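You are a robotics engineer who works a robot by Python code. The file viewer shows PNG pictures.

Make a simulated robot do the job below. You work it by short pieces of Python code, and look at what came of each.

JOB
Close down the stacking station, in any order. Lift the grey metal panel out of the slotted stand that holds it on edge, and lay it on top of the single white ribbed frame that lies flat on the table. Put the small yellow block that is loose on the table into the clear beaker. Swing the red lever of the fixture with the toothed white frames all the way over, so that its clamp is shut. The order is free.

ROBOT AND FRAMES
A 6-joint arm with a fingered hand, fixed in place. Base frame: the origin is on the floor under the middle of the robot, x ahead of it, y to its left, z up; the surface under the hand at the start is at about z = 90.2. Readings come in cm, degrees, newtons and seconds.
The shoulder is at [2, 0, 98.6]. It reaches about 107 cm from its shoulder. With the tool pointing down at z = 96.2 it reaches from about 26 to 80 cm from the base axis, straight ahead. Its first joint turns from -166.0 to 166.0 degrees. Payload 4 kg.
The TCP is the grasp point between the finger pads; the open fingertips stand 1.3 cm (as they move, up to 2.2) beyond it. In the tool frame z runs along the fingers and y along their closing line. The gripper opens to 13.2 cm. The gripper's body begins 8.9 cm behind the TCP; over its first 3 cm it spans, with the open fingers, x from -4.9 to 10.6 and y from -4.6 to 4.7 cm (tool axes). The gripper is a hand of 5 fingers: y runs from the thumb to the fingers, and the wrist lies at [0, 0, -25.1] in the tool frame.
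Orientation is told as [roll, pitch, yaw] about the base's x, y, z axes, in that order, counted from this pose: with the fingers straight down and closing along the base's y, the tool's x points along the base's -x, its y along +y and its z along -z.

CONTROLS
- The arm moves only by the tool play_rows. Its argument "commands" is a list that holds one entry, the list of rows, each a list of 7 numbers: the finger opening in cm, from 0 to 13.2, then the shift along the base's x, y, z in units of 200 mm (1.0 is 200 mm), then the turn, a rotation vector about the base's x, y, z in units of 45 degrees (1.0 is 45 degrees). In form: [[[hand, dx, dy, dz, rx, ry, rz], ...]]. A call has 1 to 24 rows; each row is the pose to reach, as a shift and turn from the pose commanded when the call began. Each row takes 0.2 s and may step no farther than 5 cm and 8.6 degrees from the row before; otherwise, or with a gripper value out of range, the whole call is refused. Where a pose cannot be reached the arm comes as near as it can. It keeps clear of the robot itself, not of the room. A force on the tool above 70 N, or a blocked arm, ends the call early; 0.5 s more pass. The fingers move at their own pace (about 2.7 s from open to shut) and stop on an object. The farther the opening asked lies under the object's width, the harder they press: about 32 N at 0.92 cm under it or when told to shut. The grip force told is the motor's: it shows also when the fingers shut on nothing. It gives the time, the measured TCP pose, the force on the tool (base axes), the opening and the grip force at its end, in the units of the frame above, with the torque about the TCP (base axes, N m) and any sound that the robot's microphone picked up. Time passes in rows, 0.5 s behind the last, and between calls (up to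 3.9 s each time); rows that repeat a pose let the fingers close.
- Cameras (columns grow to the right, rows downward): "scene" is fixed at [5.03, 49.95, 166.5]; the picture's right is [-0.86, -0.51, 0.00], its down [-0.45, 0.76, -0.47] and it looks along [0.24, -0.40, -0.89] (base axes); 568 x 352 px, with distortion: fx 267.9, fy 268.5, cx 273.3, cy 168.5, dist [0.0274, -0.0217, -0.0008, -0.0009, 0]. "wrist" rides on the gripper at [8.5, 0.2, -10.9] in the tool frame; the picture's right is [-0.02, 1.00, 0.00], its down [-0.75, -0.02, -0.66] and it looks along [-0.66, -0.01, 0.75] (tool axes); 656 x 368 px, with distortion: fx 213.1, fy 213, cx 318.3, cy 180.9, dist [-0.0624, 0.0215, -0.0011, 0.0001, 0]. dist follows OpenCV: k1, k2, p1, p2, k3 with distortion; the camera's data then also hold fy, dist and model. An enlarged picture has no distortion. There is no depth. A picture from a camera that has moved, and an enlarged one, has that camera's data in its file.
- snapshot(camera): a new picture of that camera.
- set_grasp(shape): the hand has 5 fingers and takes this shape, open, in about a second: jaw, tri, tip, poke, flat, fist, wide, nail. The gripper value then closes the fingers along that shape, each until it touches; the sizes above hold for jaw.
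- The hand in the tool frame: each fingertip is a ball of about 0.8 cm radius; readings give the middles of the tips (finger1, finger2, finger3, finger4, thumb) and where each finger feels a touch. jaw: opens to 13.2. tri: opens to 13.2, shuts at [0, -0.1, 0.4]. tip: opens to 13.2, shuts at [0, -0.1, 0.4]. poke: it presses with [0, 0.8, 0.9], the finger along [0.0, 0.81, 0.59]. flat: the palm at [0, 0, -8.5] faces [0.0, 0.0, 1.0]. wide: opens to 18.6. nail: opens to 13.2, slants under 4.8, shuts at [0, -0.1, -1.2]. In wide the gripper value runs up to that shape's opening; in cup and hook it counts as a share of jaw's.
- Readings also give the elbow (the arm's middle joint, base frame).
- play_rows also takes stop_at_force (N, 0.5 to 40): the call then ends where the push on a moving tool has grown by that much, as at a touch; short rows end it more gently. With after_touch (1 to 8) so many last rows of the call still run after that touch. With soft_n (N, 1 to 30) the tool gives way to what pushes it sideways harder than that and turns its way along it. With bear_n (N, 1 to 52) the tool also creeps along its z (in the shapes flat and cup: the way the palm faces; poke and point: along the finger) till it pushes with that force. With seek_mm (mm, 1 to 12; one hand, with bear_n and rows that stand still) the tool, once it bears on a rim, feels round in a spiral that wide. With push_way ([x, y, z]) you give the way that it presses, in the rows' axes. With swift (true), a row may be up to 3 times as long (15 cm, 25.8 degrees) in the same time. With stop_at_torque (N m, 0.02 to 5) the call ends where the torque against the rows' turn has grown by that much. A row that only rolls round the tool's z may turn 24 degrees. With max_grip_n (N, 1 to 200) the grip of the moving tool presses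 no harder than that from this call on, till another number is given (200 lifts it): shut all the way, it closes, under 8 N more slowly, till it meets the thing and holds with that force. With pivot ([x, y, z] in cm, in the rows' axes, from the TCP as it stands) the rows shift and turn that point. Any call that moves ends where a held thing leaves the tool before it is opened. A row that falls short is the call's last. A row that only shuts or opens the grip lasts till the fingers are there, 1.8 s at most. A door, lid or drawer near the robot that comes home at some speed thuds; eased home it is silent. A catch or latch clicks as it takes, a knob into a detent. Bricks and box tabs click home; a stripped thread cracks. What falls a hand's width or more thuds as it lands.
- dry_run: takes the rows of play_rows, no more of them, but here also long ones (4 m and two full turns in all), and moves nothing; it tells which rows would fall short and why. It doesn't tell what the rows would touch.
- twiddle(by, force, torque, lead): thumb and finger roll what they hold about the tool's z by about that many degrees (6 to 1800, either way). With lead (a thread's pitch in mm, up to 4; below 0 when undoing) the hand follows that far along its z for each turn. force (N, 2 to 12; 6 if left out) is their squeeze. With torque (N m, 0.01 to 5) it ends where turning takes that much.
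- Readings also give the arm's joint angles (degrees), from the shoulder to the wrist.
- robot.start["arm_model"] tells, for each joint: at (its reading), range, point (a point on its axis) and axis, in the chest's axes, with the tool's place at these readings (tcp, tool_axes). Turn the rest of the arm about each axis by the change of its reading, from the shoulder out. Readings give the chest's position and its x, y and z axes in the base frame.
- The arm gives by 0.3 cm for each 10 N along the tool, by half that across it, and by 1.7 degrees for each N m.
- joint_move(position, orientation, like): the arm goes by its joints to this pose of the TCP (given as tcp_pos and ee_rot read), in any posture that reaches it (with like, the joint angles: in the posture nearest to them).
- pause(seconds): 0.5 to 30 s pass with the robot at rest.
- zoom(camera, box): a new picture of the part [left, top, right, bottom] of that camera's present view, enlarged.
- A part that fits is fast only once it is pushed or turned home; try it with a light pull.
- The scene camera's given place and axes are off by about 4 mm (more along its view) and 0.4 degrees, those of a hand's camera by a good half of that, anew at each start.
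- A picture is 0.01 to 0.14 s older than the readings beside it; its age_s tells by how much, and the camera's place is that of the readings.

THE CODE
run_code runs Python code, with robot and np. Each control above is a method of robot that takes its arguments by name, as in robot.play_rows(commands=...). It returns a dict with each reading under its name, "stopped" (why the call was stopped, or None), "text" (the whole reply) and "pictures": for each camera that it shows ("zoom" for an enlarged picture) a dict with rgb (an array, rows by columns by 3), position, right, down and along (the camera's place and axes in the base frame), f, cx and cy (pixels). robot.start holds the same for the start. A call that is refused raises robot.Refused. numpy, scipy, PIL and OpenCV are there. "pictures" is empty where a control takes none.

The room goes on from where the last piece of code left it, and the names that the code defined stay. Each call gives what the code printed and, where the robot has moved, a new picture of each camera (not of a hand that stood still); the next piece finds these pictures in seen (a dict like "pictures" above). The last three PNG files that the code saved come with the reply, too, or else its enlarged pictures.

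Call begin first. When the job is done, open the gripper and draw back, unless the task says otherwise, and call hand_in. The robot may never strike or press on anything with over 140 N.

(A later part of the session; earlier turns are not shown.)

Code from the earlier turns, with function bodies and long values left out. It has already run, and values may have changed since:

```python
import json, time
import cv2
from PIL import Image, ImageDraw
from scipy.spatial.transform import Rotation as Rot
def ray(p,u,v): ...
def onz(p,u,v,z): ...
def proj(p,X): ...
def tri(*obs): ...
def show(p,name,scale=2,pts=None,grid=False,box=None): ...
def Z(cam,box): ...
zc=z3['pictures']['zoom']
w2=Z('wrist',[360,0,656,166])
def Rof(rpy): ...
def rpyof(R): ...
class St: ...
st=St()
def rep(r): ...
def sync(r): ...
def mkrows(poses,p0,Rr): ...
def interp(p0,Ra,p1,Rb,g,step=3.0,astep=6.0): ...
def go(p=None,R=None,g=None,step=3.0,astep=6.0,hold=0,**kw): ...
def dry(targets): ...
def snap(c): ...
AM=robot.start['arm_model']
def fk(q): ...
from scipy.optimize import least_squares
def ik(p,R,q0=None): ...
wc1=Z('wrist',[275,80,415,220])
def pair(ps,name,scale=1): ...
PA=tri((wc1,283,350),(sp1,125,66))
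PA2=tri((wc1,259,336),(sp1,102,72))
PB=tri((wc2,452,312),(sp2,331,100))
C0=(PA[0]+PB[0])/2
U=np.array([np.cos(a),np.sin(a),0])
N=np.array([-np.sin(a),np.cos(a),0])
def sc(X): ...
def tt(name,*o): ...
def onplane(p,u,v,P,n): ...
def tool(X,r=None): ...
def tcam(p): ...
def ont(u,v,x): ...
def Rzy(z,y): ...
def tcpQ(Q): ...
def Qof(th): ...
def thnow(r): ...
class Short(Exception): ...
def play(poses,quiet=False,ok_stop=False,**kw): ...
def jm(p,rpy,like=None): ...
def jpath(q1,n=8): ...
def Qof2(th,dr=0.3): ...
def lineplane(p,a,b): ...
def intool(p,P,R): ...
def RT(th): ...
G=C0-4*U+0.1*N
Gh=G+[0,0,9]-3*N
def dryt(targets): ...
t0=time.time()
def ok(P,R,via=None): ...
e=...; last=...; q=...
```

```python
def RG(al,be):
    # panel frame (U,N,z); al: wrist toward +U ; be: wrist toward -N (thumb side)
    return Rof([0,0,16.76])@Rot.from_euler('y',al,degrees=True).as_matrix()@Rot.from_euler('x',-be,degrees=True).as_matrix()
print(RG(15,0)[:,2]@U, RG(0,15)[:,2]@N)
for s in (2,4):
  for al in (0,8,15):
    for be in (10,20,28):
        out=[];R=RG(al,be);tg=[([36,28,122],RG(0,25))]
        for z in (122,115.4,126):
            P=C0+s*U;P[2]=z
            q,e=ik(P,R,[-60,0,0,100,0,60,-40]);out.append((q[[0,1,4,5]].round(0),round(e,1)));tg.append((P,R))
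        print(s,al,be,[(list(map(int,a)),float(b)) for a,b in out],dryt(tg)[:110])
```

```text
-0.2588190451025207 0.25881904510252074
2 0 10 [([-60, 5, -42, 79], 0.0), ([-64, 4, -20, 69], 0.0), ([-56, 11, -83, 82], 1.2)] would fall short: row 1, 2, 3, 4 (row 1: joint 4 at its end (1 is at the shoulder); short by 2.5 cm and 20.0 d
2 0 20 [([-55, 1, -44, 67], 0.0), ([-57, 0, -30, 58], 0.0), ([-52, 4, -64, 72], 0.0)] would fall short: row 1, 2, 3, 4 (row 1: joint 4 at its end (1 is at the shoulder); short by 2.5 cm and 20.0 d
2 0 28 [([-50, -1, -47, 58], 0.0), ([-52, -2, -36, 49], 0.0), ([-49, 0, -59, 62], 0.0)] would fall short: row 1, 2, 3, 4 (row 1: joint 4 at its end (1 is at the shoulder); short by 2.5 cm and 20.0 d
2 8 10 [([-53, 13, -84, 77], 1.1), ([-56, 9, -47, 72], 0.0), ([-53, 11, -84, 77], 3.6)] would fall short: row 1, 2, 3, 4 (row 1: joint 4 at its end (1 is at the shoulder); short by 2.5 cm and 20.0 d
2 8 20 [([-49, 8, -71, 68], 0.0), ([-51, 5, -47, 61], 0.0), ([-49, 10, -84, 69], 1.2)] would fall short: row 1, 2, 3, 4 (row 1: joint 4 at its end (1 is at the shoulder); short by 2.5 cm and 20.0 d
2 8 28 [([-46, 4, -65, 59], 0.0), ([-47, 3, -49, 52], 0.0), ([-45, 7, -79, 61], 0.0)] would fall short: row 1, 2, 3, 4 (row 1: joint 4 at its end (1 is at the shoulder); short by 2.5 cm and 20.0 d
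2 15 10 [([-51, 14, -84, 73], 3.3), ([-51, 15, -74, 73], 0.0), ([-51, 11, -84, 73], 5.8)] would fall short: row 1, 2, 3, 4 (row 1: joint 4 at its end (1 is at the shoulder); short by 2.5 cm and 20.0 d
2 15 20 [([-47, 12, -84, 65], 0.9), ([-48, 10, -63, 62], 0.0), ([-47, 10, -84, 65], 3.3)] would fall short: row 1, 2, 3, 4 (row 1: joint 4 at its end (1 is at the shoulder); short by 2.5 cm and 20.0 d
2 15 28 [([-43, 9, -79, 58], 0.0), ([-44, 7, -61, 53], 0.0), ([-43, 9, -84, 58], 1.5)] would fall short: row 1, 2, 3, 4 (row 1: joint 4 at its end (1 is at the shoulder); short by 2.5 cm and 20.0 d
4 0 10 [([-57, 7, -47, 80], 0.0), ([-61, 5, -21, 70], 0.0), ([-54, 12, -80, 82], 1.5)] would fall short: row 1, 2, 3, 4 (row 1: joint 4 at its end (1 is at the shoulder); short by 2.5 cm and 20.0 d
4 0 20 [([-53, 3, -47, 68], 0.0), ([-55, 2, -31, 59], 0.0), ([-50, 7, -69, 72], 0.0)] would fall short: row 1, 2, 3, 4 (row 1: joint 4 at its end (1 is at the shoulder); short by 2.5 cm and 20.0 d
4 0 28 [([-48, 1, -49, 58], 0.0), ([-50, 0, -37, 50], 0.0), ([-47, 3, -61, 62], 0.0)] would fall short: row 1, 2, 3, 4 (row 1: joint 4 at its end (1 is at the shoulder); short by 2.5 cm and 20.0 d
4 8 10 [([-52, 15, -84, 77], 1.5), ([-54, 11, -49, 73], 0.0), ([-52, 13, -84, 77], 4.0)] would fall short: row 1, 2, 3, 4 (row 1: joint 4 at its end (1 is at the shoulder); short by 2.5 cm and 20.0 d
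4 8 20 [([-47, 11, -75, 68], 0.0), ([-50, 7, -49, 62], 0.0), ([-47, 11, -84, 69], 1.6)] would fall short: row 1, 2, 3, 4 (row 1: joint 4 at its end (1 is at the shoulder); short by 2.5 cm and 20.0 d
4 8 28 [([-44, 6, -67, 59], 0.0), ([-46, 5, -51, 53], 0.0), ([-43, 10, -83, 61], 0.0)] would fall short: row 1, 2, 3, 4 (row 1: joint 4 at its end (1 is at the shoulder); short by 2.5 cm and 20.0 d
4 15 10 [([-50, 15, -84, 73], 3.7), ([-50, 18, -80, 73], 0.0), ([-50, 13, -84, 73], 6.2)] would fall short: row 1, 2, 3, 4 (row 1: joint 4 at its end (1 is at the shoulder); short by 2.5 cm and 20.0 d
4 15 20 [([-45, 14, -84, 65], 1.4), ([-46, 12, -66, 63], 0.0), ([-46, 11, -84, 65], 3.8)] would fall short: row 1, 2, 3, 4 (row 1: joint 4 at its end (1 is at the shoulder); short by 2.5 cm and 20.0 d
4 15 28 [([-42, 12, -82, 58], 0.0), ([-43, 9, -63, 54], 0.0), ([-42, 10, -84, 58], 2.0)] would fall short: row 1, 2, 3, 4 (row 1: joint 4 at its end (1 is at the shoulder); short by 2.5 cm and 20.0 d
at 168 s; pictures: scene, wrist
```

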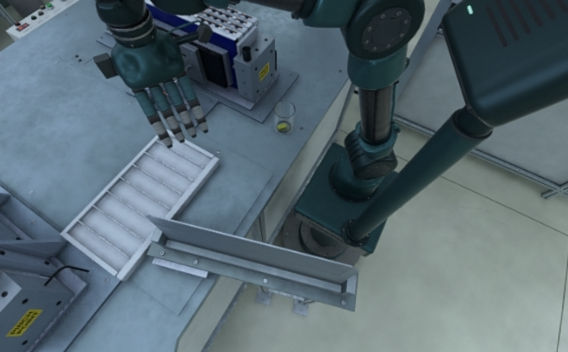

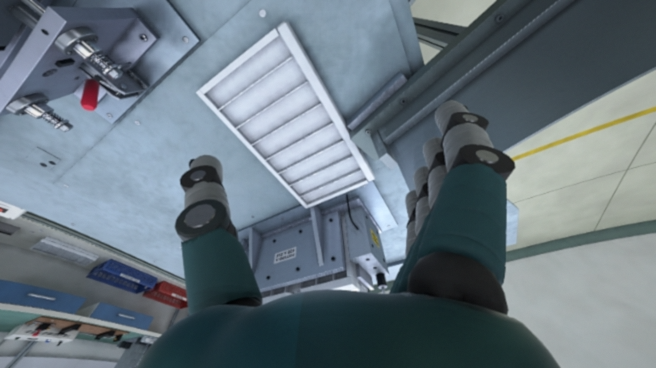

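```python
Pp=np.array([27,35,124.]);Rp=RG(0,22)
q,e=ik(Pp,Rp,[-45,0,0,100,-40,65,-40]);print(q,e);jpath(q,6)
jm(Pp,rpyof(Rp),q)
for s in (-3.3,-2,0):
    for be in (10,15,20,25):
        out=[];R=RG(0,be);tg=[]
        for z in (121,115.4,121,126):
            P=C0+s*U;P[2]=z
            q,e=ik(P,R,[-60,0,0,100,-30,60,-20]);out.append((q[[0,1,4,5]].round(0),round(e,1)));tg.append((P,R))
        tg.append(([27,35,126],RG(0,22)))
        print(s,be,[(list(map(int,a)),float(b)) for a,b in out],dryt(tg)[:150])
```

```text
[-30.79   4.47   0.    86.09 -74.65  67.86  -1.44] 1.1939744263113949e-11
[ 39.95  29.97 125.94] [ 0.08  0.08 59.99]
[ 40.14  30.94 125.29] [-1.59 -4.03 51.39]
[ 38.98  32.38 124.7 ] [ 0.92 -8.24 42.75]
[ 36.36  33.85 124.21] [  7.06 -10.03  33.67]
[ 32.29  34.87 123.93] [14.97 -7.5  24.64]
[ 27.  35. 124.] [22.   -0.   16.76]
t 171.1 pos [27.07, 35.07, 123.96] rot [21.8, -0.1, 16.7] F [0.1, 0.1, 0.2] T [0.0, -0.02, -0.02] w 13.21 gf 0.0 stop None
   J [-31.0, 4.3, 0.0, 86.2, -74.1, 68.0, -1.8] {}
-3.3 10 [([-67, 0, -29, 77], 0.0), ([-70, -1, -16, 68], 0.0), ([-67, 0, -29, 77], 0.0), ([-61, 8, -84, 83], 0.5)] would fall short: row 4, 5 (row 4: the arm would meet the robot's body; short by 0.6 cm and 0.0 degrees; no clear posture reaches the last pose from h
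-3.3 15 [([-65, -2, -33, 71], 0.0), ([-67, -2, -21, 63], 0.0), ([-65, -2, -33, 71], 0.0), ([-60, 2, -61, 78], 0.0)] would fall short: row 5 (row 5: joint 4 at its end (1 is at the shoulder); short by 1.1 cm and 0.0 degrees; no clear posture reaches the last pose fro
-3.3 20 [([-62, -4, -36, 65], 0.0), ([-64, -4, -26, 57], 0.0), ([-62, -4, -36, 65], 0.0), ([-59, -1, -54, 72], 0.0)] would fall short: row 5 (row 5: joint 4 at its end (1 is at the shoulder); short by 1.1 cm and 0.0 degrees; no clear posture reaches the last pose fro
-3.3 25 [([-59, -6, -38, 60], 0.0), ([-61, -6, -30, 52], 0.0), ([-59, -6, -38, 60], 0.0), ([-56, -4, -52, 66], 0.0)] would fall short: row 5 (row 5: joint 4 at its end (1 is at the shoulder); short by 1.1 cm and 0.0 degrees; no clear posture reaches the last pose fro
-2 10 [([-66, 1, -31, 77], 0.0), ([-68, 0, -17, 69], 0.0), ([-66, 1, -31, 77], 0.0), ([-60, 9, -84, 83], 0.6)] would fall short: row 4, 5 (row 4: joint 4 at its end (1 is at the shoulder); short by 0.6 cm and 0.0 degrees; no clear posture reaches the last pose 
-2 15 [([-63, -1, -34, 71], 0.0), ([-65, -1, -22, 63], 0.0), ([-63, -1, -34, 71], 0.0), ([-58, 4, -65, 78], 0.0)] would fall short: row 5 (row 5: joint 4 at its end (1 is at the shoulder); short by 1.1 cm and 1.0 degrees; no clear posture reaches the last pose fro
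-2 20 [([-60, -3, -37, 66], 0.0), ([-62, -3, -27, 58], 0.0), ([-60, -3, -37, 66], 0.0), ([-57, 0, -56, 72], 0.0)] would fall short: row 5 (row 5: joint 4 at its end (1 is at the shoulder); short by 1.0 cm and 0.0 degrees; no clear posture reaches the last pose fro
-2 25 [([-57, -5, -40, 60], 0.0), ([-59, -5, -31, 52], 0.0), ([-57, -5, -40, 60], 0.0), ([-55, -3, -54, 66], 0.0)] would fall short: row 5 (row 5: joint 4 at its end (1 is at the shoulder); short by 1.0 cm and 0.0 degrees; no clear posture reaches the last pose fro
0 10 [([-63, 3, -33, 77], 0.0), ([-66, 2, -18, 69], 0.0), ([-63, 3, -33, 77], 0.0), ([-58, 10, -84, 82], 0.9)] would fall short: row 4 (row 4: joint 4 at its end (1 is at the shoulder); short by 1.2 cm and 0.0 degrees; no clear posture reaches the last pose fro
0 15 [([-60, 1, -36, 72], 0.0), ([-63, 0, -24, 64], 0.0), ([-60, 1, -36, 72], 0.0), ([-56, 6, -72, 78], 0.0)] every row is in reach
0 20 [([-58, -1, -39, 66], 0.0), ([-60, -1, -28, 58], 0.0), ([-58, -1, -39, 66], 0.0), ([-54, 2, -60, 72], 0.0)] every row is in reach
0 25 [([-55, -3, -42, 60], 0.0), ([-56, -3, -32, 52], 0.0), ([-55, -3, -42, 60], 0.0), ([-52, -1, -57, 66], 0.0)] every row is in reach
at 171 s; pictures: scene, wrist
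```

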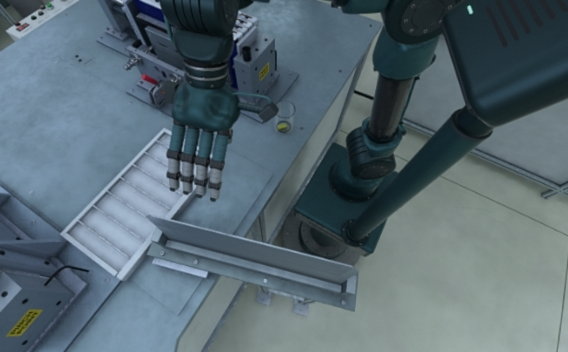

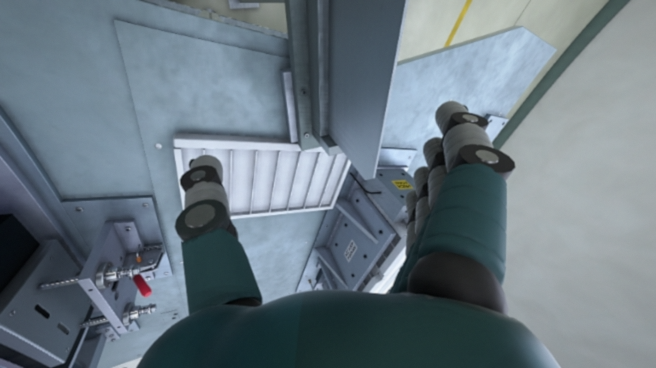

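```python
print('gusset',tri((zc,105,243),(w2,538,286)))
print('black rod ends',tri((zc,143,296),(wc1,125,289)))
RGr=RG(0,18)
Gtop=C0-3.3*U
r=go(Gtop+[0,0,7]-2*N,RGr,g=5,step=2,astep=3,hold=2)
Wr=snap('wrist')
show(Wr,'a.png',2,pts=[PA[0],PB[0],PA2[0],C0,Gtop,C0-8*U,C0+8*U])
r1=Z('wrist',[260,60,420,290]);show(r1,'b.png',1.5,pts=[PA[0],PA2[0],C0,Gtop,C0-8*U,C0+8*U])
```

```text
gusset (array([63.18, 64.71, 91.51]), array([0.95, 0.95]))
black rod ends (array([52.05, 67.02, 90.3 ]), array([0., 0.]))
t 173.4 pos [12.51, 39.82, 123.76] rot [18.3, 0.0, 16.6] F [-0.2, 0.4, -0.3] T [-0.03, 0.01, 0.0] w 5.0 gf 0.0 stop None
   J [-58.4, -3.9, 0.0, 94.9, -45.9, 71.1, -2.4] {'mean force': [-0.25, 0.54, 0.02], "joints allow a turn about the tool's z of": [170.0, -170.0]}
at 173 s; pictures: scene, wrist, a.png, b.png
```

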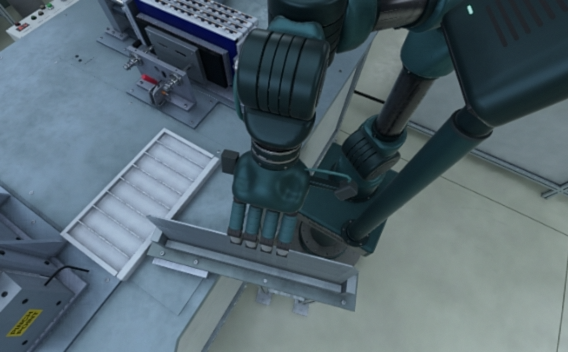

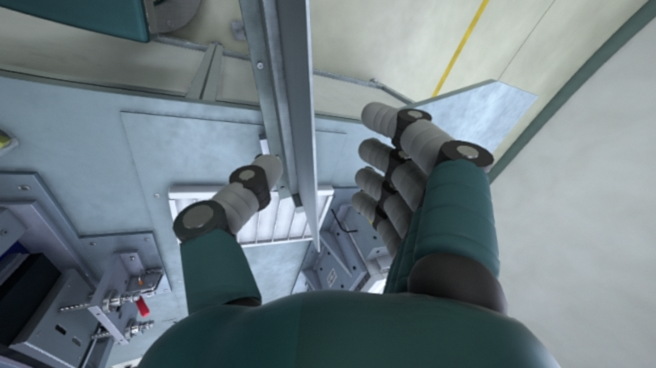

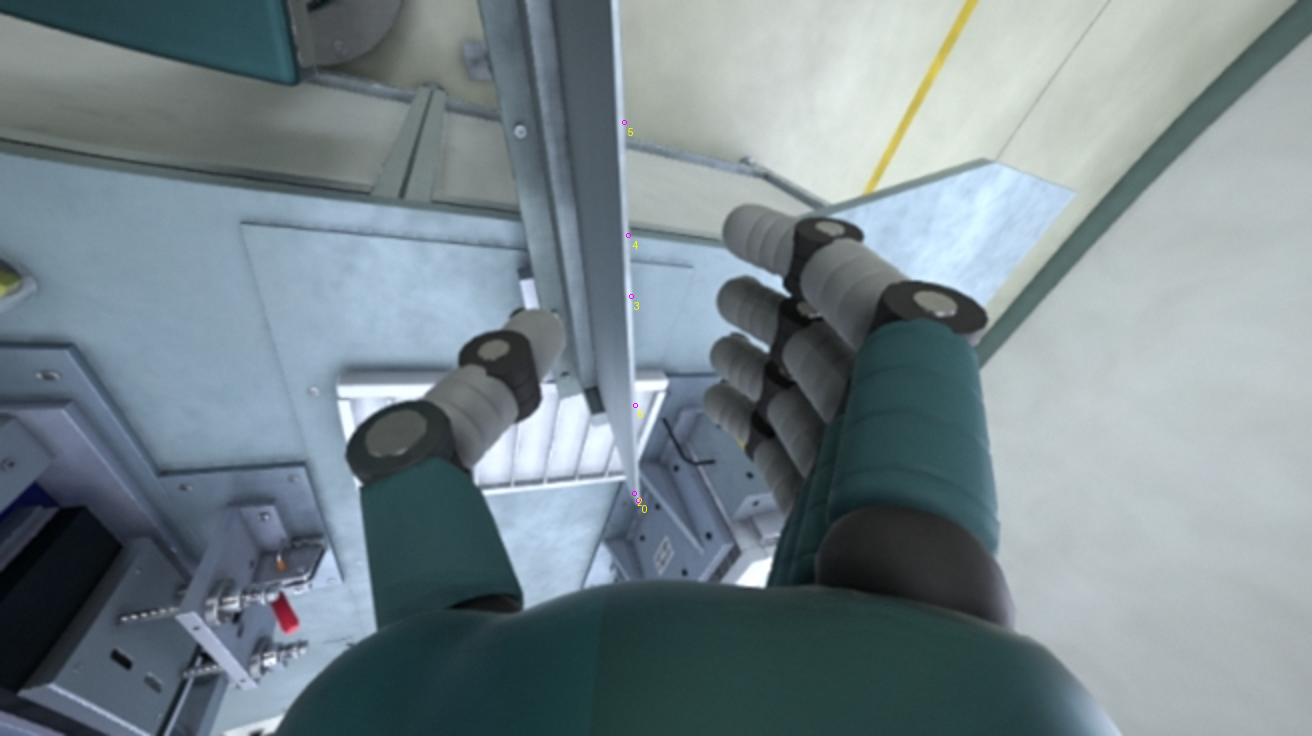

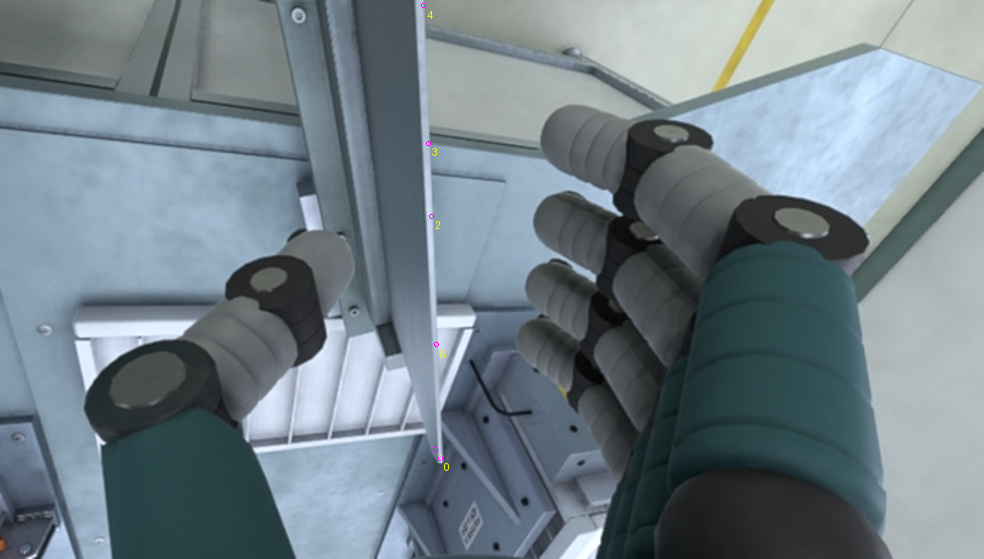

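```python
pin=Gtop+0.1*N; pin[2]=116.62-1.9
Pg=pin-RGr[:,2]*0.4
r=go(Pg+[0,0,3]-0.5*N,RGr,step=1.5,quiet=True)
r=go(Pg,RGr,step=0.8,hold=1,stop_at_force=5)
r=robot.pause(seconds=1); F0=np.array(r['mean force']);print('F0',F0,r['ft_torque'])
r=go(g=1.6,hold=1,quiet=True)
r=go(g=0,hold=3,max_grip_n=200)
print(r['fingertips'])
g1=Z('wrist',[240,90,420,250])
g2=Z('scene',[200,190,330,280])
```

```text
t 176.4 pos [11.73, 41.46, 115.12] rot [18.3, 0.0, 16.6] F [-0.3, 0.9, -0.4] T [0.02, -0.01, 0.01] w 5.0 gf 0.0 stop None
   J [-65.1, -3.9, 0.0, 108.9, -23.7, 58.9, -19.4] {"joints allow a turn about the tool's z of": [190.0, -150.0]}
F0 [-0.06  0.   -0.19] [-0.01, 0.03, -0.04]
t 181.3 pos [11.67, 41.35, 115.26] rot [18.5, 0.0, 16.5] F [-0.8, -2.7, 7.9] T [0.23, -0.03, 0.01] w 0.15 gf 31.6 stop None
   J [-64.9, -4.1, 0.0, 109.0, -24.1, 58.8, -19.3] {'mean force': [-0.39, -1.79, 4.29], 'touch': [[3.46, 0.11, 0.35], [1.07, 0.07, 0.32], [-1.21, 0.09, 0.31], [-3.45, 0.09, 0.38], [-0.08, -0.18, 0.33]], "joints allow a turn about the tool's z of": [190.0, -150.0]}
[[3.58, 0.65, 0.48], [1.21, 0.61, 0.51], [-1.13, 0.7, 0.51], [-3.52, 0.67, 0.57], [0.02, -0.87, 0.15]]
at 181 s; pictures: scene, wrist, 367_zoom.png, 368_zoom.png
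```

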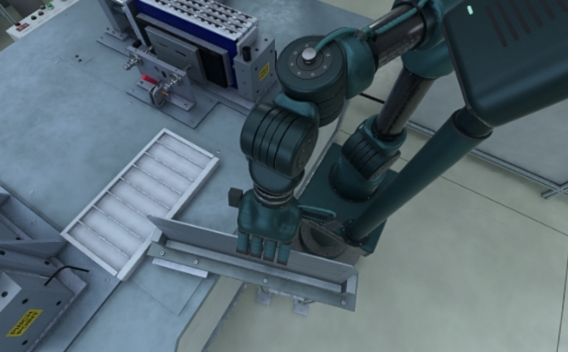

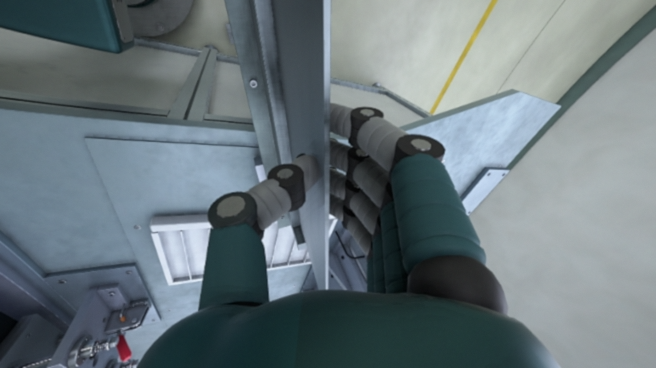

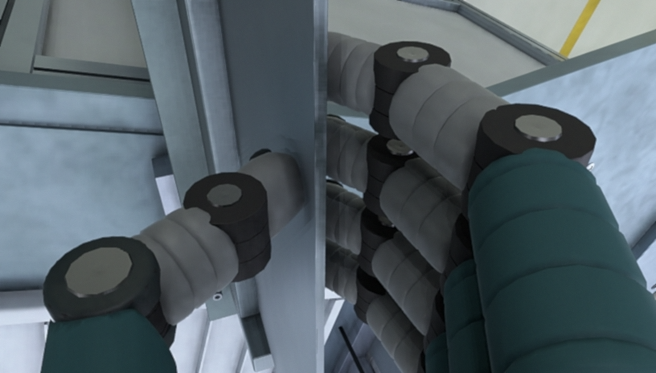

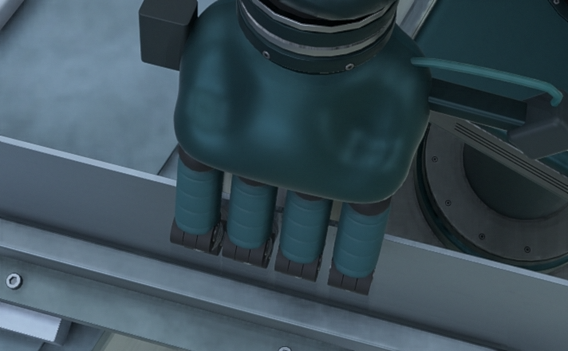

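```python
r=go(Pg+0.8*N+[0,0,0.2],RGr,step=0.3,quiet=True)
r=go(Pg+0.9*N+[0,0,1.7],RGr,step=0.3,hold=3)
r=robot.pause(seconds=1.5);st.r=r;rep(r)
g3=Z('scene',[135,195,375,330])
```

```text
t 184.3 pos [11.59, 42.32, 116.77] rot [17.9, -0.1, 16.8] F [2.0, -5.6, 2.1] T [0.03, -0.06, 0.0] w 0.17 gf 32.0 stop None
   J [-65.5, -3.0, 0.0, 105.3, -25.5, 61.7, -17.0] {'mean force': [2.29, -4.66, 1.51], 'touch': [[3.48, 0.1, 0.28], [1.05, 0.13, 0.27], [-1.13, 0.1, 0.21], [-3.51, 0.16, 0.31], [0.04, -0.18, 0.24]], "joints allow a turn about the tool's z of": [190.0, -150.0]}
t 185.8 pos [11.6, 42.33, 116.8] rot [18.1, -0.2, 16.9] F [3.0, -4.8, 2.7] T [0.07, -0.23, 0.01] w 0.18 gf 32.0 stop None
   J [-65.7, -3.2, 0.0, 105.4, -25.0, 61.5, -17.4] {'mean force': [2.88, -4.68, 2.37], 'touch': [[3.51, 0.11, 0.34], [1.06, 0.15, 0.34], [-1.23, 0.03, 0.31], [-3.46, 0.09, 0.31], [0.07, -0.25, 0.27]]}
at 186 s; pictures: scene, wrist, 373_zoom.png
```

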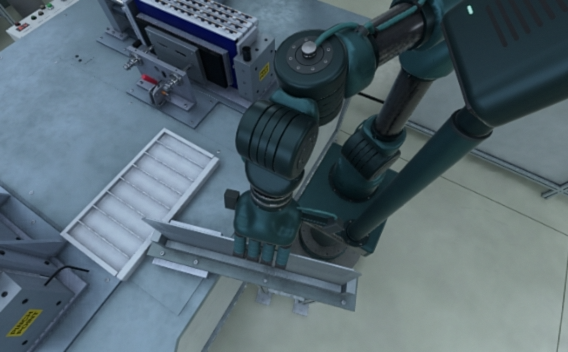

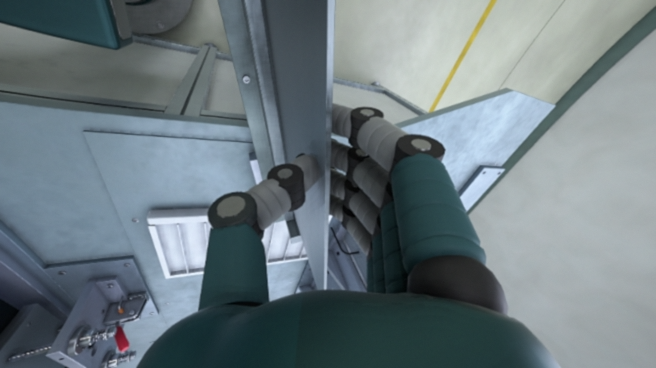

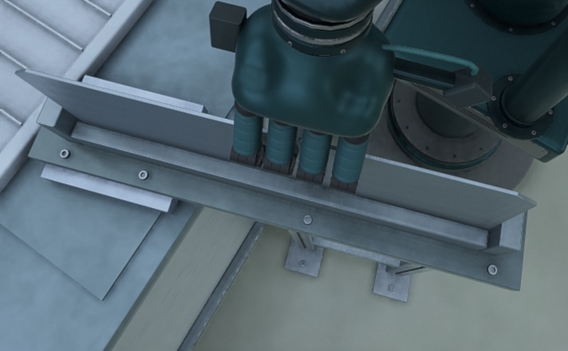

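```python
print('A',sc(onplane(g3,22,70,C0+0.95*N,N)),'B',sc(onplane(g3,520,196,C0+0.95*N,N)))
def fs(r):
    F=np.array(r.get('mean force',r['contact_force']));T=np.array(r['ft_torque'])
    return 'pos',sc(r['tcp_pos']),'F(U,N,z)',np.array([F@U,F@N,F[2]]),'T',np.array([T@U,T@N,T[2]])
print(fs(st.r))
for n in (0.55,0.2):
    r=go(Pg+n*N+[0,0,1.7],RGr,step=0.3,hold=4,quiet=True);print(n,fs(r))
```

```text
A [ 19.76   0.95 117.39] B [-19.45   0.95 118.02]
('pos', array([ -3.33,   0.79, 116.8 ]), 'F(U,N,z)', array([ 1.41, -5.31,  2.37]), 'T', array([ 0.  , -0.24,  0.01]))
0.55 ('pos', array([ -3.42,   0.5 , 116.83]), 'F(U,N,z)', array([ 1.77, -5.1 ,  2.5 ]), 'T', array([-0.04, -0.14,  0.03]))
0.2 ('pos', array([ -3.36,   0.03, 116.78]), 'F(U,N,z)', array([ 0.79, -5.91,  3.32]), 'T', array([-0.04, -0.1 ,  0.01]))
at 189 s; pictures: scene, wrist
```

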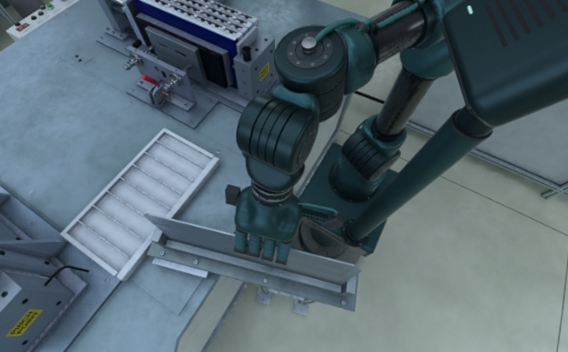

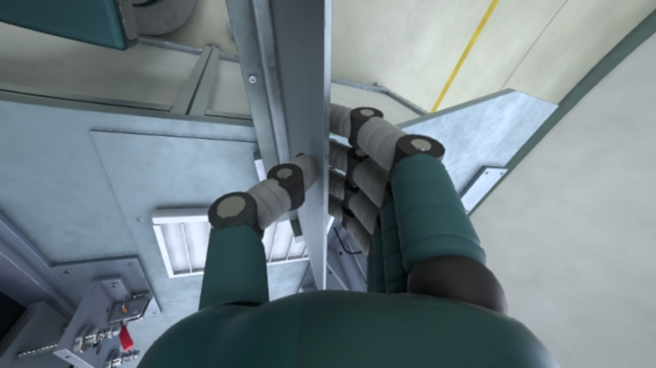

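```python
for dz in (2.7,3.7,4.7):
    r=go(Pg+0.6*N+[0,0,dz],RGr,step=0.35,hold=4,quiet=True,stop_at_force=12);print(dz,fs(r),r['width'],r['grasp_force'],r.get('touch'))
g4=Z('scene',[135,195,375,330])
g5=Z('wrist',[200,0,400,260])
```

```text
2.7 ('pos', array([ -3.48,   0.38, 117.72]), 'F(U,N,z)', array([ 1.15, -6.63,  3.13]), 'T', array([-0.04, -0.13,  0.01])) 0.12 31.8 [[3.53, 0.17, 0.35], [1.21, 0.11, 0.33], [-1.13, -0.02, 0.32], [-3.5, 0.13, 0.33], [0.02, -0.3, 0.45]]
3.7 ('pos', array([ -3.38,   0.35, 118.89]), 'F(U,N,z)', array([ 1.48, -6.52,  3.35]), 'T', array([-0.06, -0.09,  0.03])) 0.12 32.1 [[3.41, 0.12, 0.31], [1.22, 0.12, 0.28], [-1.2, 0.03, 0.31], [-3.5, 0.08, 0.31], [0.05, -0.36, 0.4]]
4.7 ('pos', array([ -3.31,   0.41, 119.8 ]), 'F(U,N,z)', array([ 1.26, -5.89,  2.77]), 'T', array([ 0.01, -0.04,  0.07])) 0.12 31.8 [[3.45, 0.14, 0.29], [1.25, 0.07, 0.21], [-1.22, 0.0, 0.24], [-3.39, -0.04, 0.23], [0.02, -0.21, 0.44]]
at 194 s; pictures: scene, wrist, 381_zoom.png, 382_zoom.png
```

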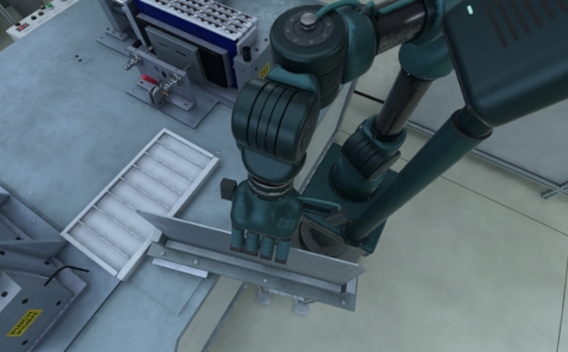

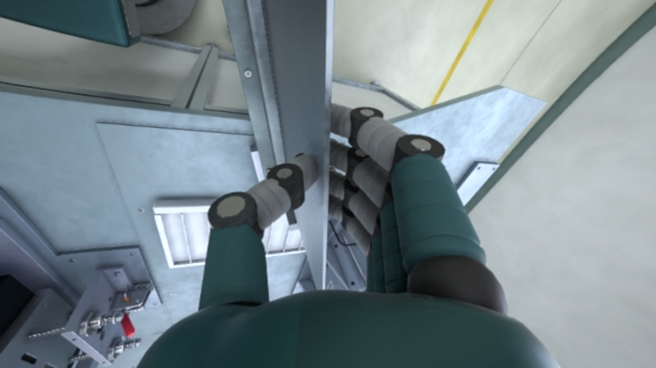

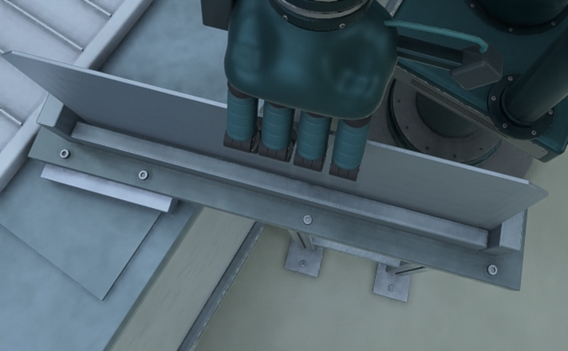

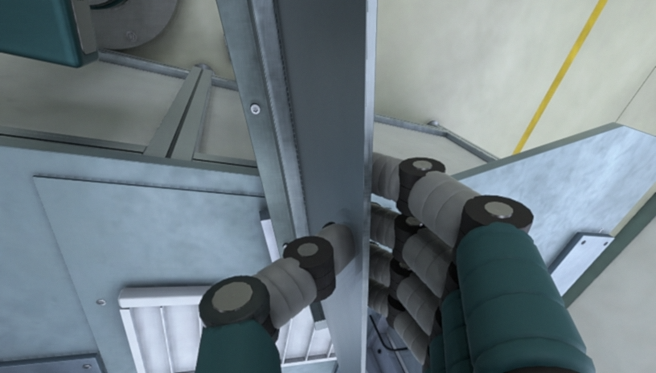

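```python
for dz in (7,10.8):
    r=go(Pg+0.6*N+[0,0,dz],RGr,step=0.4,hold=5,quiet=True,stop_at_force=12);print(dz,fs(r),r['width'],r['grasp_force'],r.get('touch'),r['joint angles'])
g6=Z('scene',[95,170,415,350])
Wt=snap('wrist');show(Wt,'a.png',2);show(g6,'b.png',2)
```

```text
7 ('pos', array([ -3.34,   0.33, 122.12]), 'F(U,N,z)', array([ 1.13, -4.18,  1.95]), 'T', array([ 0.  , -0.13, -0.02])) 0.13 31.6 [[3.54, 0.11, 0.3], [1.21, 0.08, 0.24], [-1.16, 0.05, 0.28], [-3.39, -0.03, 0.31], [-0.01, -0.34, 0.37]] [-62.9, -2.7, 0.0, 96.3, -37.1, 69.2, -7.1]
10.8 ('pos', array([ -3.32,   0.42, 125.65]), 'F(U,N,z)', array([-0.88, -4.12,  1.6 ]), 'T', array([-0.04,  0.1 ,  0.  ])) 0.13 32.5 [[3.47, 0.16, 0.29], [1.16, 0.02, 0.34], [-1.08, 0.08, 0.27], [-3.48, 0.05, 0.36], [-0.03, -0.27, 0.41]] [-60.0, 0.0, 0.0, 87.0, -55.0, 73.8, 8.6]
at 199 s; pictures: scene, wrist, a.png, b.png
```

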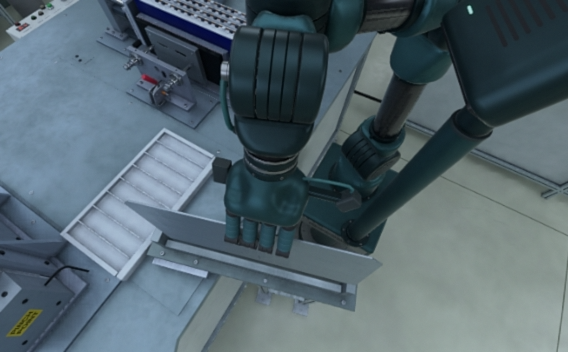

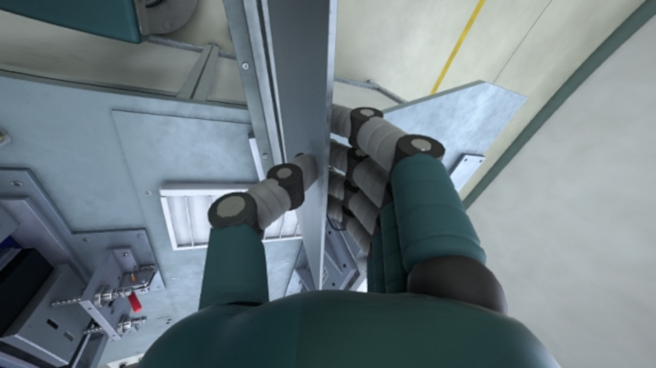

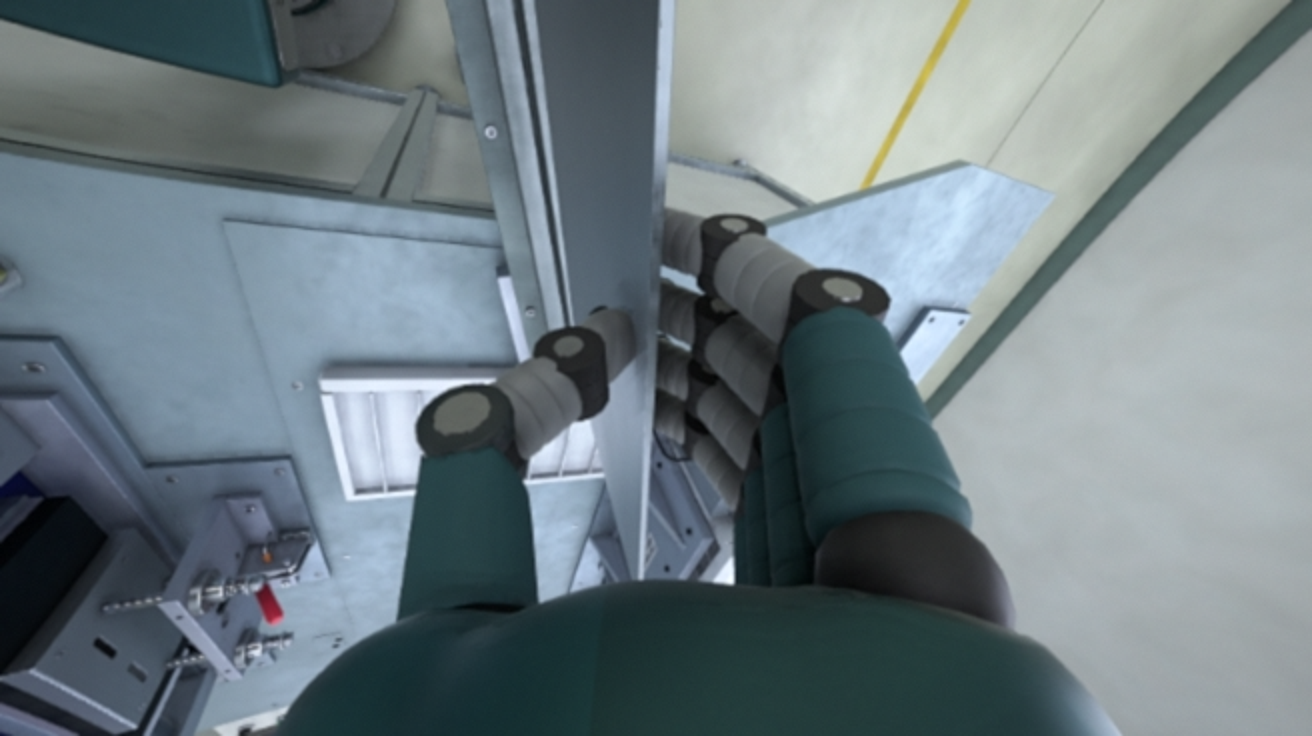

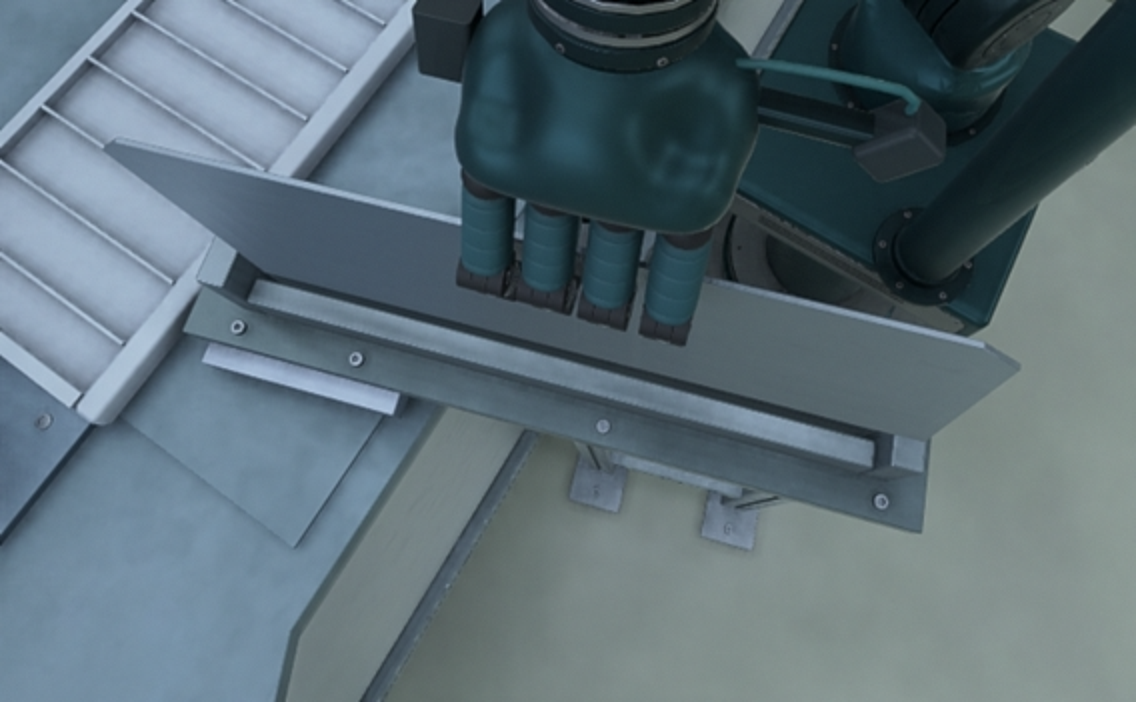

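```python
g7=Z('scene',[115,190,205,260]);g8=Z('scene',[310,245,400,305])
pair([g7,g8],'a.png')
Image.open('a.png').resize((568*3//2,702*3//2),Image.BICUBIC).save('a.png')
```

```text
at 199 s; pictures: a.png
```

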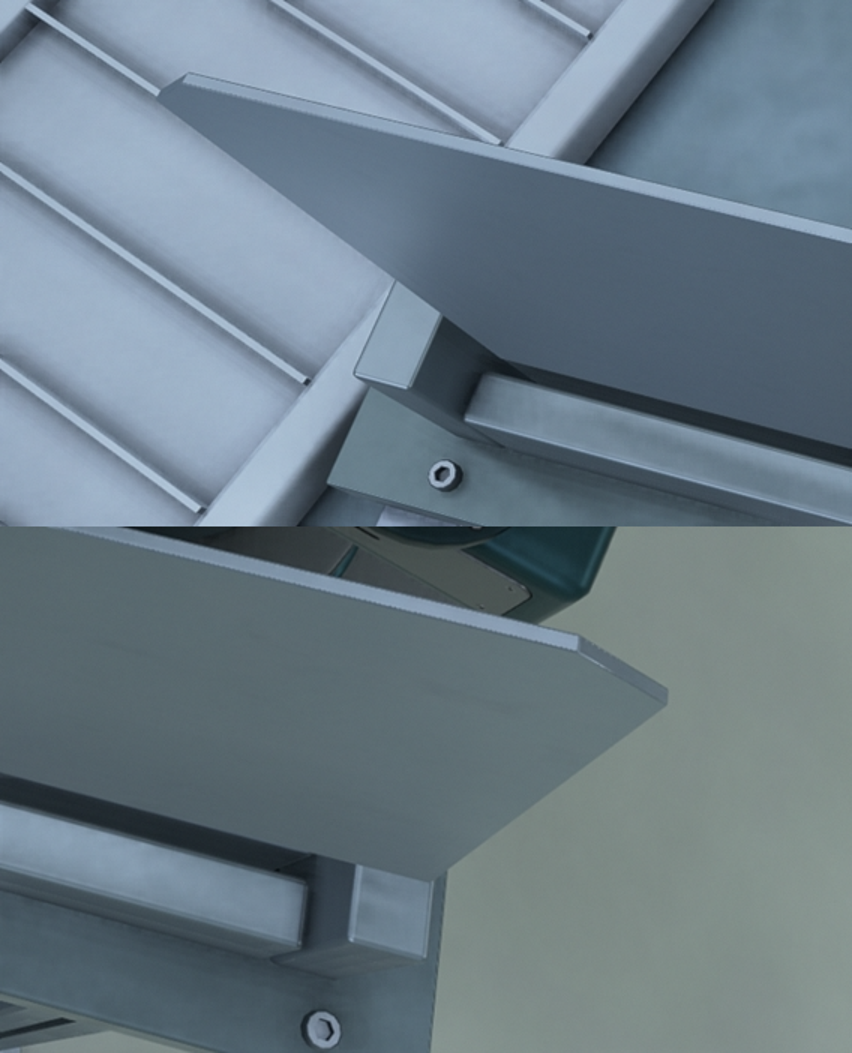

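```python
def panel_pts(H=21.2,L=42.15,c=1.8):
    # frame: x along length (A +), y normal, z up; origin top-edge middle
    return dict(tA=[L/2-c,0,0],sA=[L/2,0,-c],bA=[L/2,0,-H],tB=[-L/2+c,0,0],sB=[-L/2,0,-c],bB=[-L/2,0,-H])
def fitpanel(obs,x0,H=21.2,pinch=None,freeH=False,yoff=0.):
    def pose(x): return x[:3],Rot.from_rotvec(x[3:6]).as_matrix()
    def f(x):
        P,R=pose(x);pts=panel_pts(x[6] if freeH else H);res=[]
        for p,name,u,v in obs:
            X=P+R@(np.array(pts[name])+[0,yoff,0]);o,d=ray(p,u,v);w=X-o;res+=list(w-d*(w@d))
        if pinch is not None: res.append(((pinch-P)@R[:,1])*2)
        return np.array(res)
    s=least_squares(f,x0);P,R=pose(s.x);return P,R,s
k=1/1.5
obs=[(g7,'tA',184*k,83*k),(g7,'sA',158*k,101*k),(g7,'bA',503*k,361*k),(g8,'tB',578*k,651*k-351),(g8,'sB',668*k,702*k-351),(g8,'bB',432*k,880*k-351)]
def pinchpt(r=None):
    r=st.r if r is None else r
    return np.array(r['tcp_pos'])+Rof(r['ee_rot'])@np.array([0,-0.1,0.33])
x0=np.r_[C0+[0,0,11],0,0,np.radians(16.76)]
for fH in (False,True):
    P,R,s=fitpanel(obs,np.r_[x0,21.2] if fH else x0,pinch=pinchpt(),freeH=fH,yoff=0.2)
    print(sc(P),Rot.from_matrix(R).as_euler('xyz',degrees=True),s.x[6:],np.abs(s.fun).max())
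    print({n:sc(P+R@np.array(v)) for n,v in panel_pts(s.x[6] if fH else 21.2).items()})
    print('pinch in panel',(pinchpt()-P)@R)
```

```text
[  0.18   0.36 126.61] [ 2.56  4.85 16.39] [] 0.09638162838262332
{'tA': array([ 19.38,   0.23, 124.98]), 'sA': array([ 21.03,   0.3 , 123.04]), 'bA': array([ 19.39,   1.18, 103.73]), 'tB': array([-19.03,   0.48, 128.24]), 'sB': array([-20.97,   0.57, 126.6 ]), 'bB': array([-22.61,   1.45, 107.29])}
pinch in panel [-3.38 -0.03 -1.6 ]
[  0.15   0.36 126.66] [ 2.41  4.7  16.43] [21.54] 0.06244678553879446
{'tA': array([ 19.36,   0.25, 125.08]), 'sA': array([ 21.01,   0.32, 123.14]), 'bA': array([ 19.4 ,   1.16, 103.48]), 'tB': array([-19.06,   0.48, 128.24]), 'sB': array([-21.  ,   0.56, 126.59]), 'bB': array([-22.61,   1.4 , 106.94])}
pinch in panel [-3.35 -0.03 -1.63]
at 199 s; pictures: none, as the robot has not moved
```

```python
r=robot.pause(seconds=1.5);st.r=r;rep(r)
g9=Z('scene',[115,190,205,260]);g10=Z('scene',[310,245,400,305])
def shift(a,b,u,v,h=14):
    A=cv2.cvtColor(a['rgb'],cv2.COLOR_RGB2GRAY);Bq=cv2.cvtColor(b['rgb'],cv2.COLOR_RGB2GRAY)
    p,s_,e=cv2.calcOpticalFlowPyrLK(A,Bq,np.array([[[u,v]]],np.float32),None,winSize=(2*h+1,2*h+1),maxLevel=2)
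    return p[0,0]
obs2=[]
for p,n,u,v in obs:
    pn=g9 if p is g7 else g10
    w=shift(p,pn,u,v,9);print(n,w-[u,v]);obs2.append((pn,n,*w))
P,R,s=fitpanel(obs2,x0,H=21.4,pinch=pinchpt(),yoff=0.2)
print(sc(P),Rot.from_matrix(R).as_euler('xyz',degrees=True),np.abs(s.fun).max(),(pinchpt()-P)@R)
pair([g9,g10],'a.png')
Image.open('a.png').resize((568*3//2,702*3//2),Image.BICUBIC).save('a.png')
```

```text
t 200.7 pos [11.71, 41.98, 125.65] rot [18.0, 0.1, 16.7] F [0.8, -4.5, 1.8] T [-0.07, 0.07, 0.04] w 0.13 gf 31.8 stop None
   J [-60.0, 0.0, 0.0, 87.0, -55.0, 73.8, 8.6] {'mean force': [0.16, -3.97, 1.86], 'touch': [[3.46, 0.05, 0.3], [1.19, 0.01, 0.31], [-1.09, -0.03, 0.26], [-3.55, 0.01, 0.25], [-0.02, -0.23, 0.36]]}
tA [-0.    0.17]
sA [0.01 0.07]
bA [-1.74  0.35]
tB [-0.09 -0.39]
sB [-0.09 -0.18]
bB [-0.16  1.2 ]
[  0.15   0.36 126.64] [ 2.58  4.67 16.44] 0.05701083813242569 [-3.35 -0.03 -1.62]
at 201 s; pictures: scene, wrist, a.png
```

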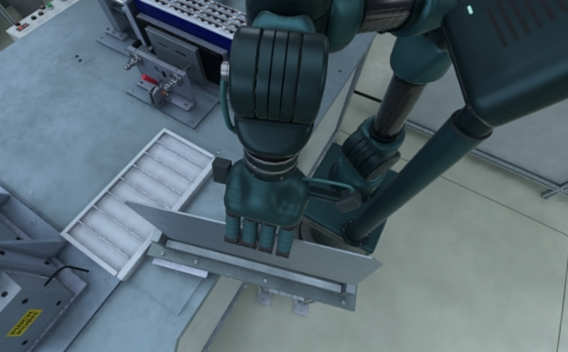

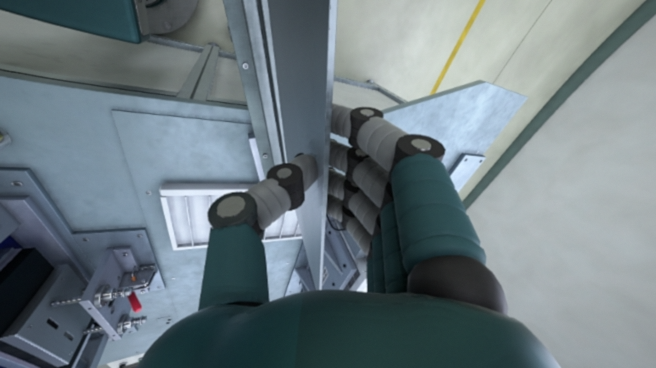

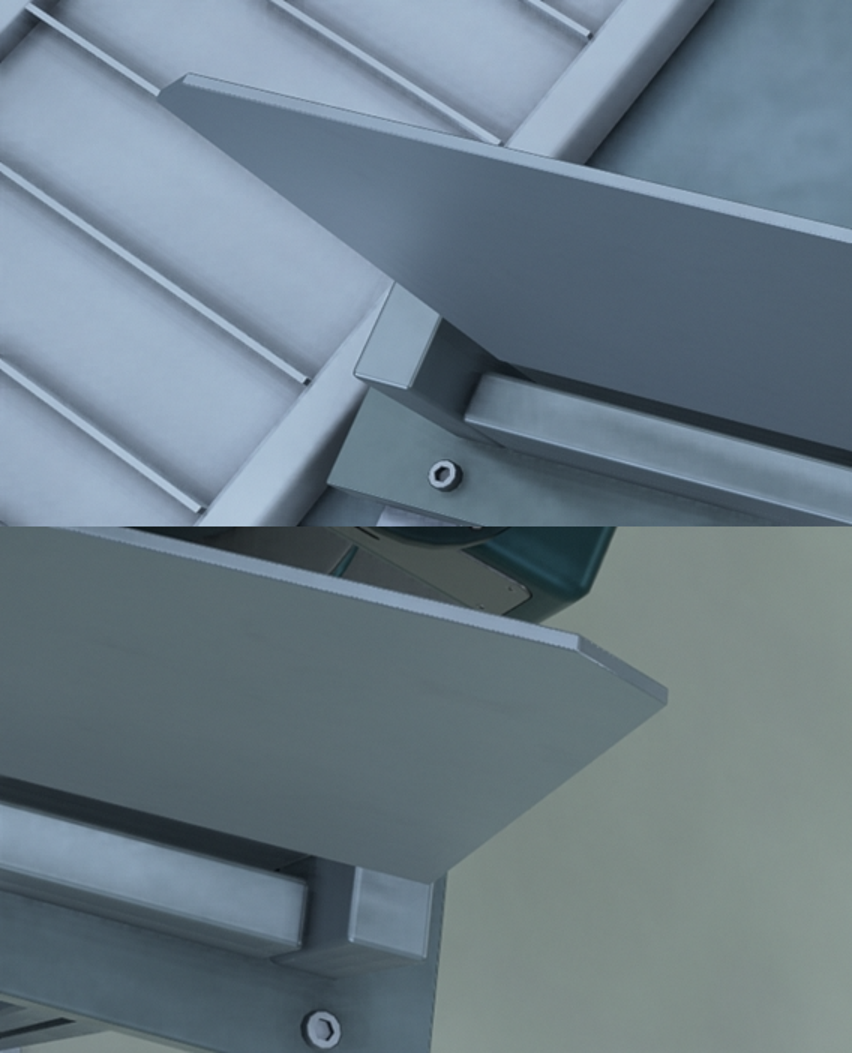

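```python
def RH(psi,be,al=0):
    # psi: heading of panel length (A end); be>0: wrist toward thumb side; be<0: wrist toward finger side
    return Rof([0,0,psi])@Rot.from_euler('y',al,degrees=True).as_matrix()@Rot.from_euler('x',-be,degrees=True).as_matrix()
def scP(s,n,z): 
    P=C0+s*U+n*N;P[2]=z;return P
WP=[(scP(-3.3,-4,126.2),16.76,18),(scP(2,-9,124),16.76,18),(scP(8,-10,119),16.76,16),
    (np.array([31,33,117.3]),22,10),(np.array([37,30,117.]),40,2),(np.array([40,27,117.]),55,-4),(np.array([42,28,117.]),65,-12),
    (np.array([46,30,116.8]),78,-20),(np.array([52,35,116.5]),90,-22),(np.array([62,39.3,116.]),90,-22)]
q=np.array(st.r['joint angles'])
for P,psi,be in WP:
    q,e=ik(P,RH(psi,be),q);print(P,psi,be,q,round(e,2))
print(dryt([(P,RH(psi,be)) for P,psi,be in WP]))
```

```text
[ 13.01  37.76 126.2 ] 16.76 18 [-53.19  -3.24   0.    89.72 -63.37  73.85  10.24] 0.0
[ 19.52  34.5  124.  ] 16.76 18 [-40.7   -2.93   0.    93.47 -64.59  71.78  -1.56] 0.0
[ 25.56  35.27 119.  ] 16.76 16 [-39.07   0.69   0.    97.63 -46.43  69.39 -22.35] 0.0
[ 31.   33.  117.3] 22 10 [-35.96   4.88   0.    94.39 -40.14  74.85 -36.7 ] 0.0
[ 37.  30. 117.] 40 2 [-36.87   8.12   0.    89.76 -14.47  81.98 -78.82] 0.0
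[ 40.  27. 117.] 55 -4 [ -41.64    8.55    0.     89.38   23.82   80.33 -126.93] 0.0
[ 42.  28. 117.] 65 -12 [ -47.81   10.89    0.     87.46   44.39   73.51 -150.74] 0.0
[ 46.   30.  116.8] 78 -20 [ -48.57   12.42    0.     87.27   42.6    63.9  -160.53] 0.0
[ 52.   35.  116.5] 90 -22 [ -46.01   19.58    0.     77.54   35.83   62.6  -168.83] 0.0
[ 62.   39.3 116. ] 90 -22 [ -41.28   32.87    0.     57.29   33.54   66.98 -172.  ] 1.84
would fall short: row 10 (row 10: joint 6 at its end (1 is at the shoulder); short by 6.1 cm and 1.0 degrees; another posture of the arm reaches the last pose)
at 201 s; pictures: scene, wrist
```

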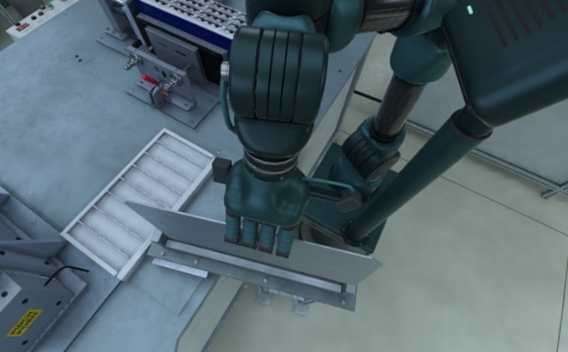

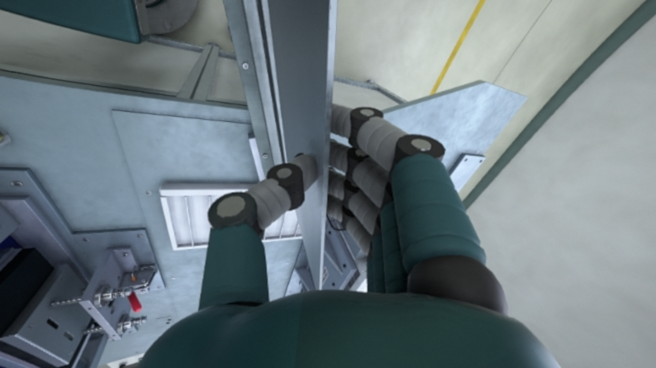

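```python
AMr=[list(x) for x in AM['range']]
AM['range'][6]=[-200,200]
for x in (58,61,64):
  for z in (114.5,112):
    o=[]
    for th in (15,22,28,34):
        q,e=ik([x,39.5,z],RH(90,-th),[-41,32,0,57,33,66,-170]);o.append((th,int(q[4]),int(q[5]),round(float(q[6]),1)))
    print(x,z,o)
for al in (-4,4,8):
    q,e=ik([63,39.5,113],RH(90,-25,al),[-41,32,0,57,33,66,-170]);print(al,q)
AM['range'][6]=AMr[6]
```

```text
58 114.5 [(15, 55, 77, -191.1), (22, 41, 66, -175.5), (28, 38, 56, -170.8), (34, 38, 48, -167.8)]
58 112 [(15, 37, 73, -173.9), (22, 34, 62, -168.7), (28, 34, 53, -166.3), (34, 35, 44, -164.3)]
61 114.5 [(15, 50, 77, -188.7), (22, 47, 69, -183.7), (28, 40, 59, -174.4), (34, 38, 49, -170.4)]
61 112 [(15, 51, 77, -189.5), (22, 36, 64, -173.2), (28, 35, 55, -169.3), (34, 35, 46, -166.7)]
64 114.5 [(15, 44, 78, -185.9), (22, 56, 72, -194.3), (28, 43, 61, -179.7), (34, 39, 51, -173.5)]
64 112 [(15, 46, 77, -187.0), (22, 42, 68, -180.8), (28, 36, 57, -173.0), (34, 35, 48, -169.4)]
-4 [ -40.45   32.72    0.     62.07   27.34   60.53 -165.44]
4 [ -45.84   43.17    0.     41.75   64.01   67.29 -200.  ]
8 [ -46.73   42.23    0.     45.21   64.16   64.27 -200.  ]
at 201 s; pictures: none, as the robot has not moved
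```

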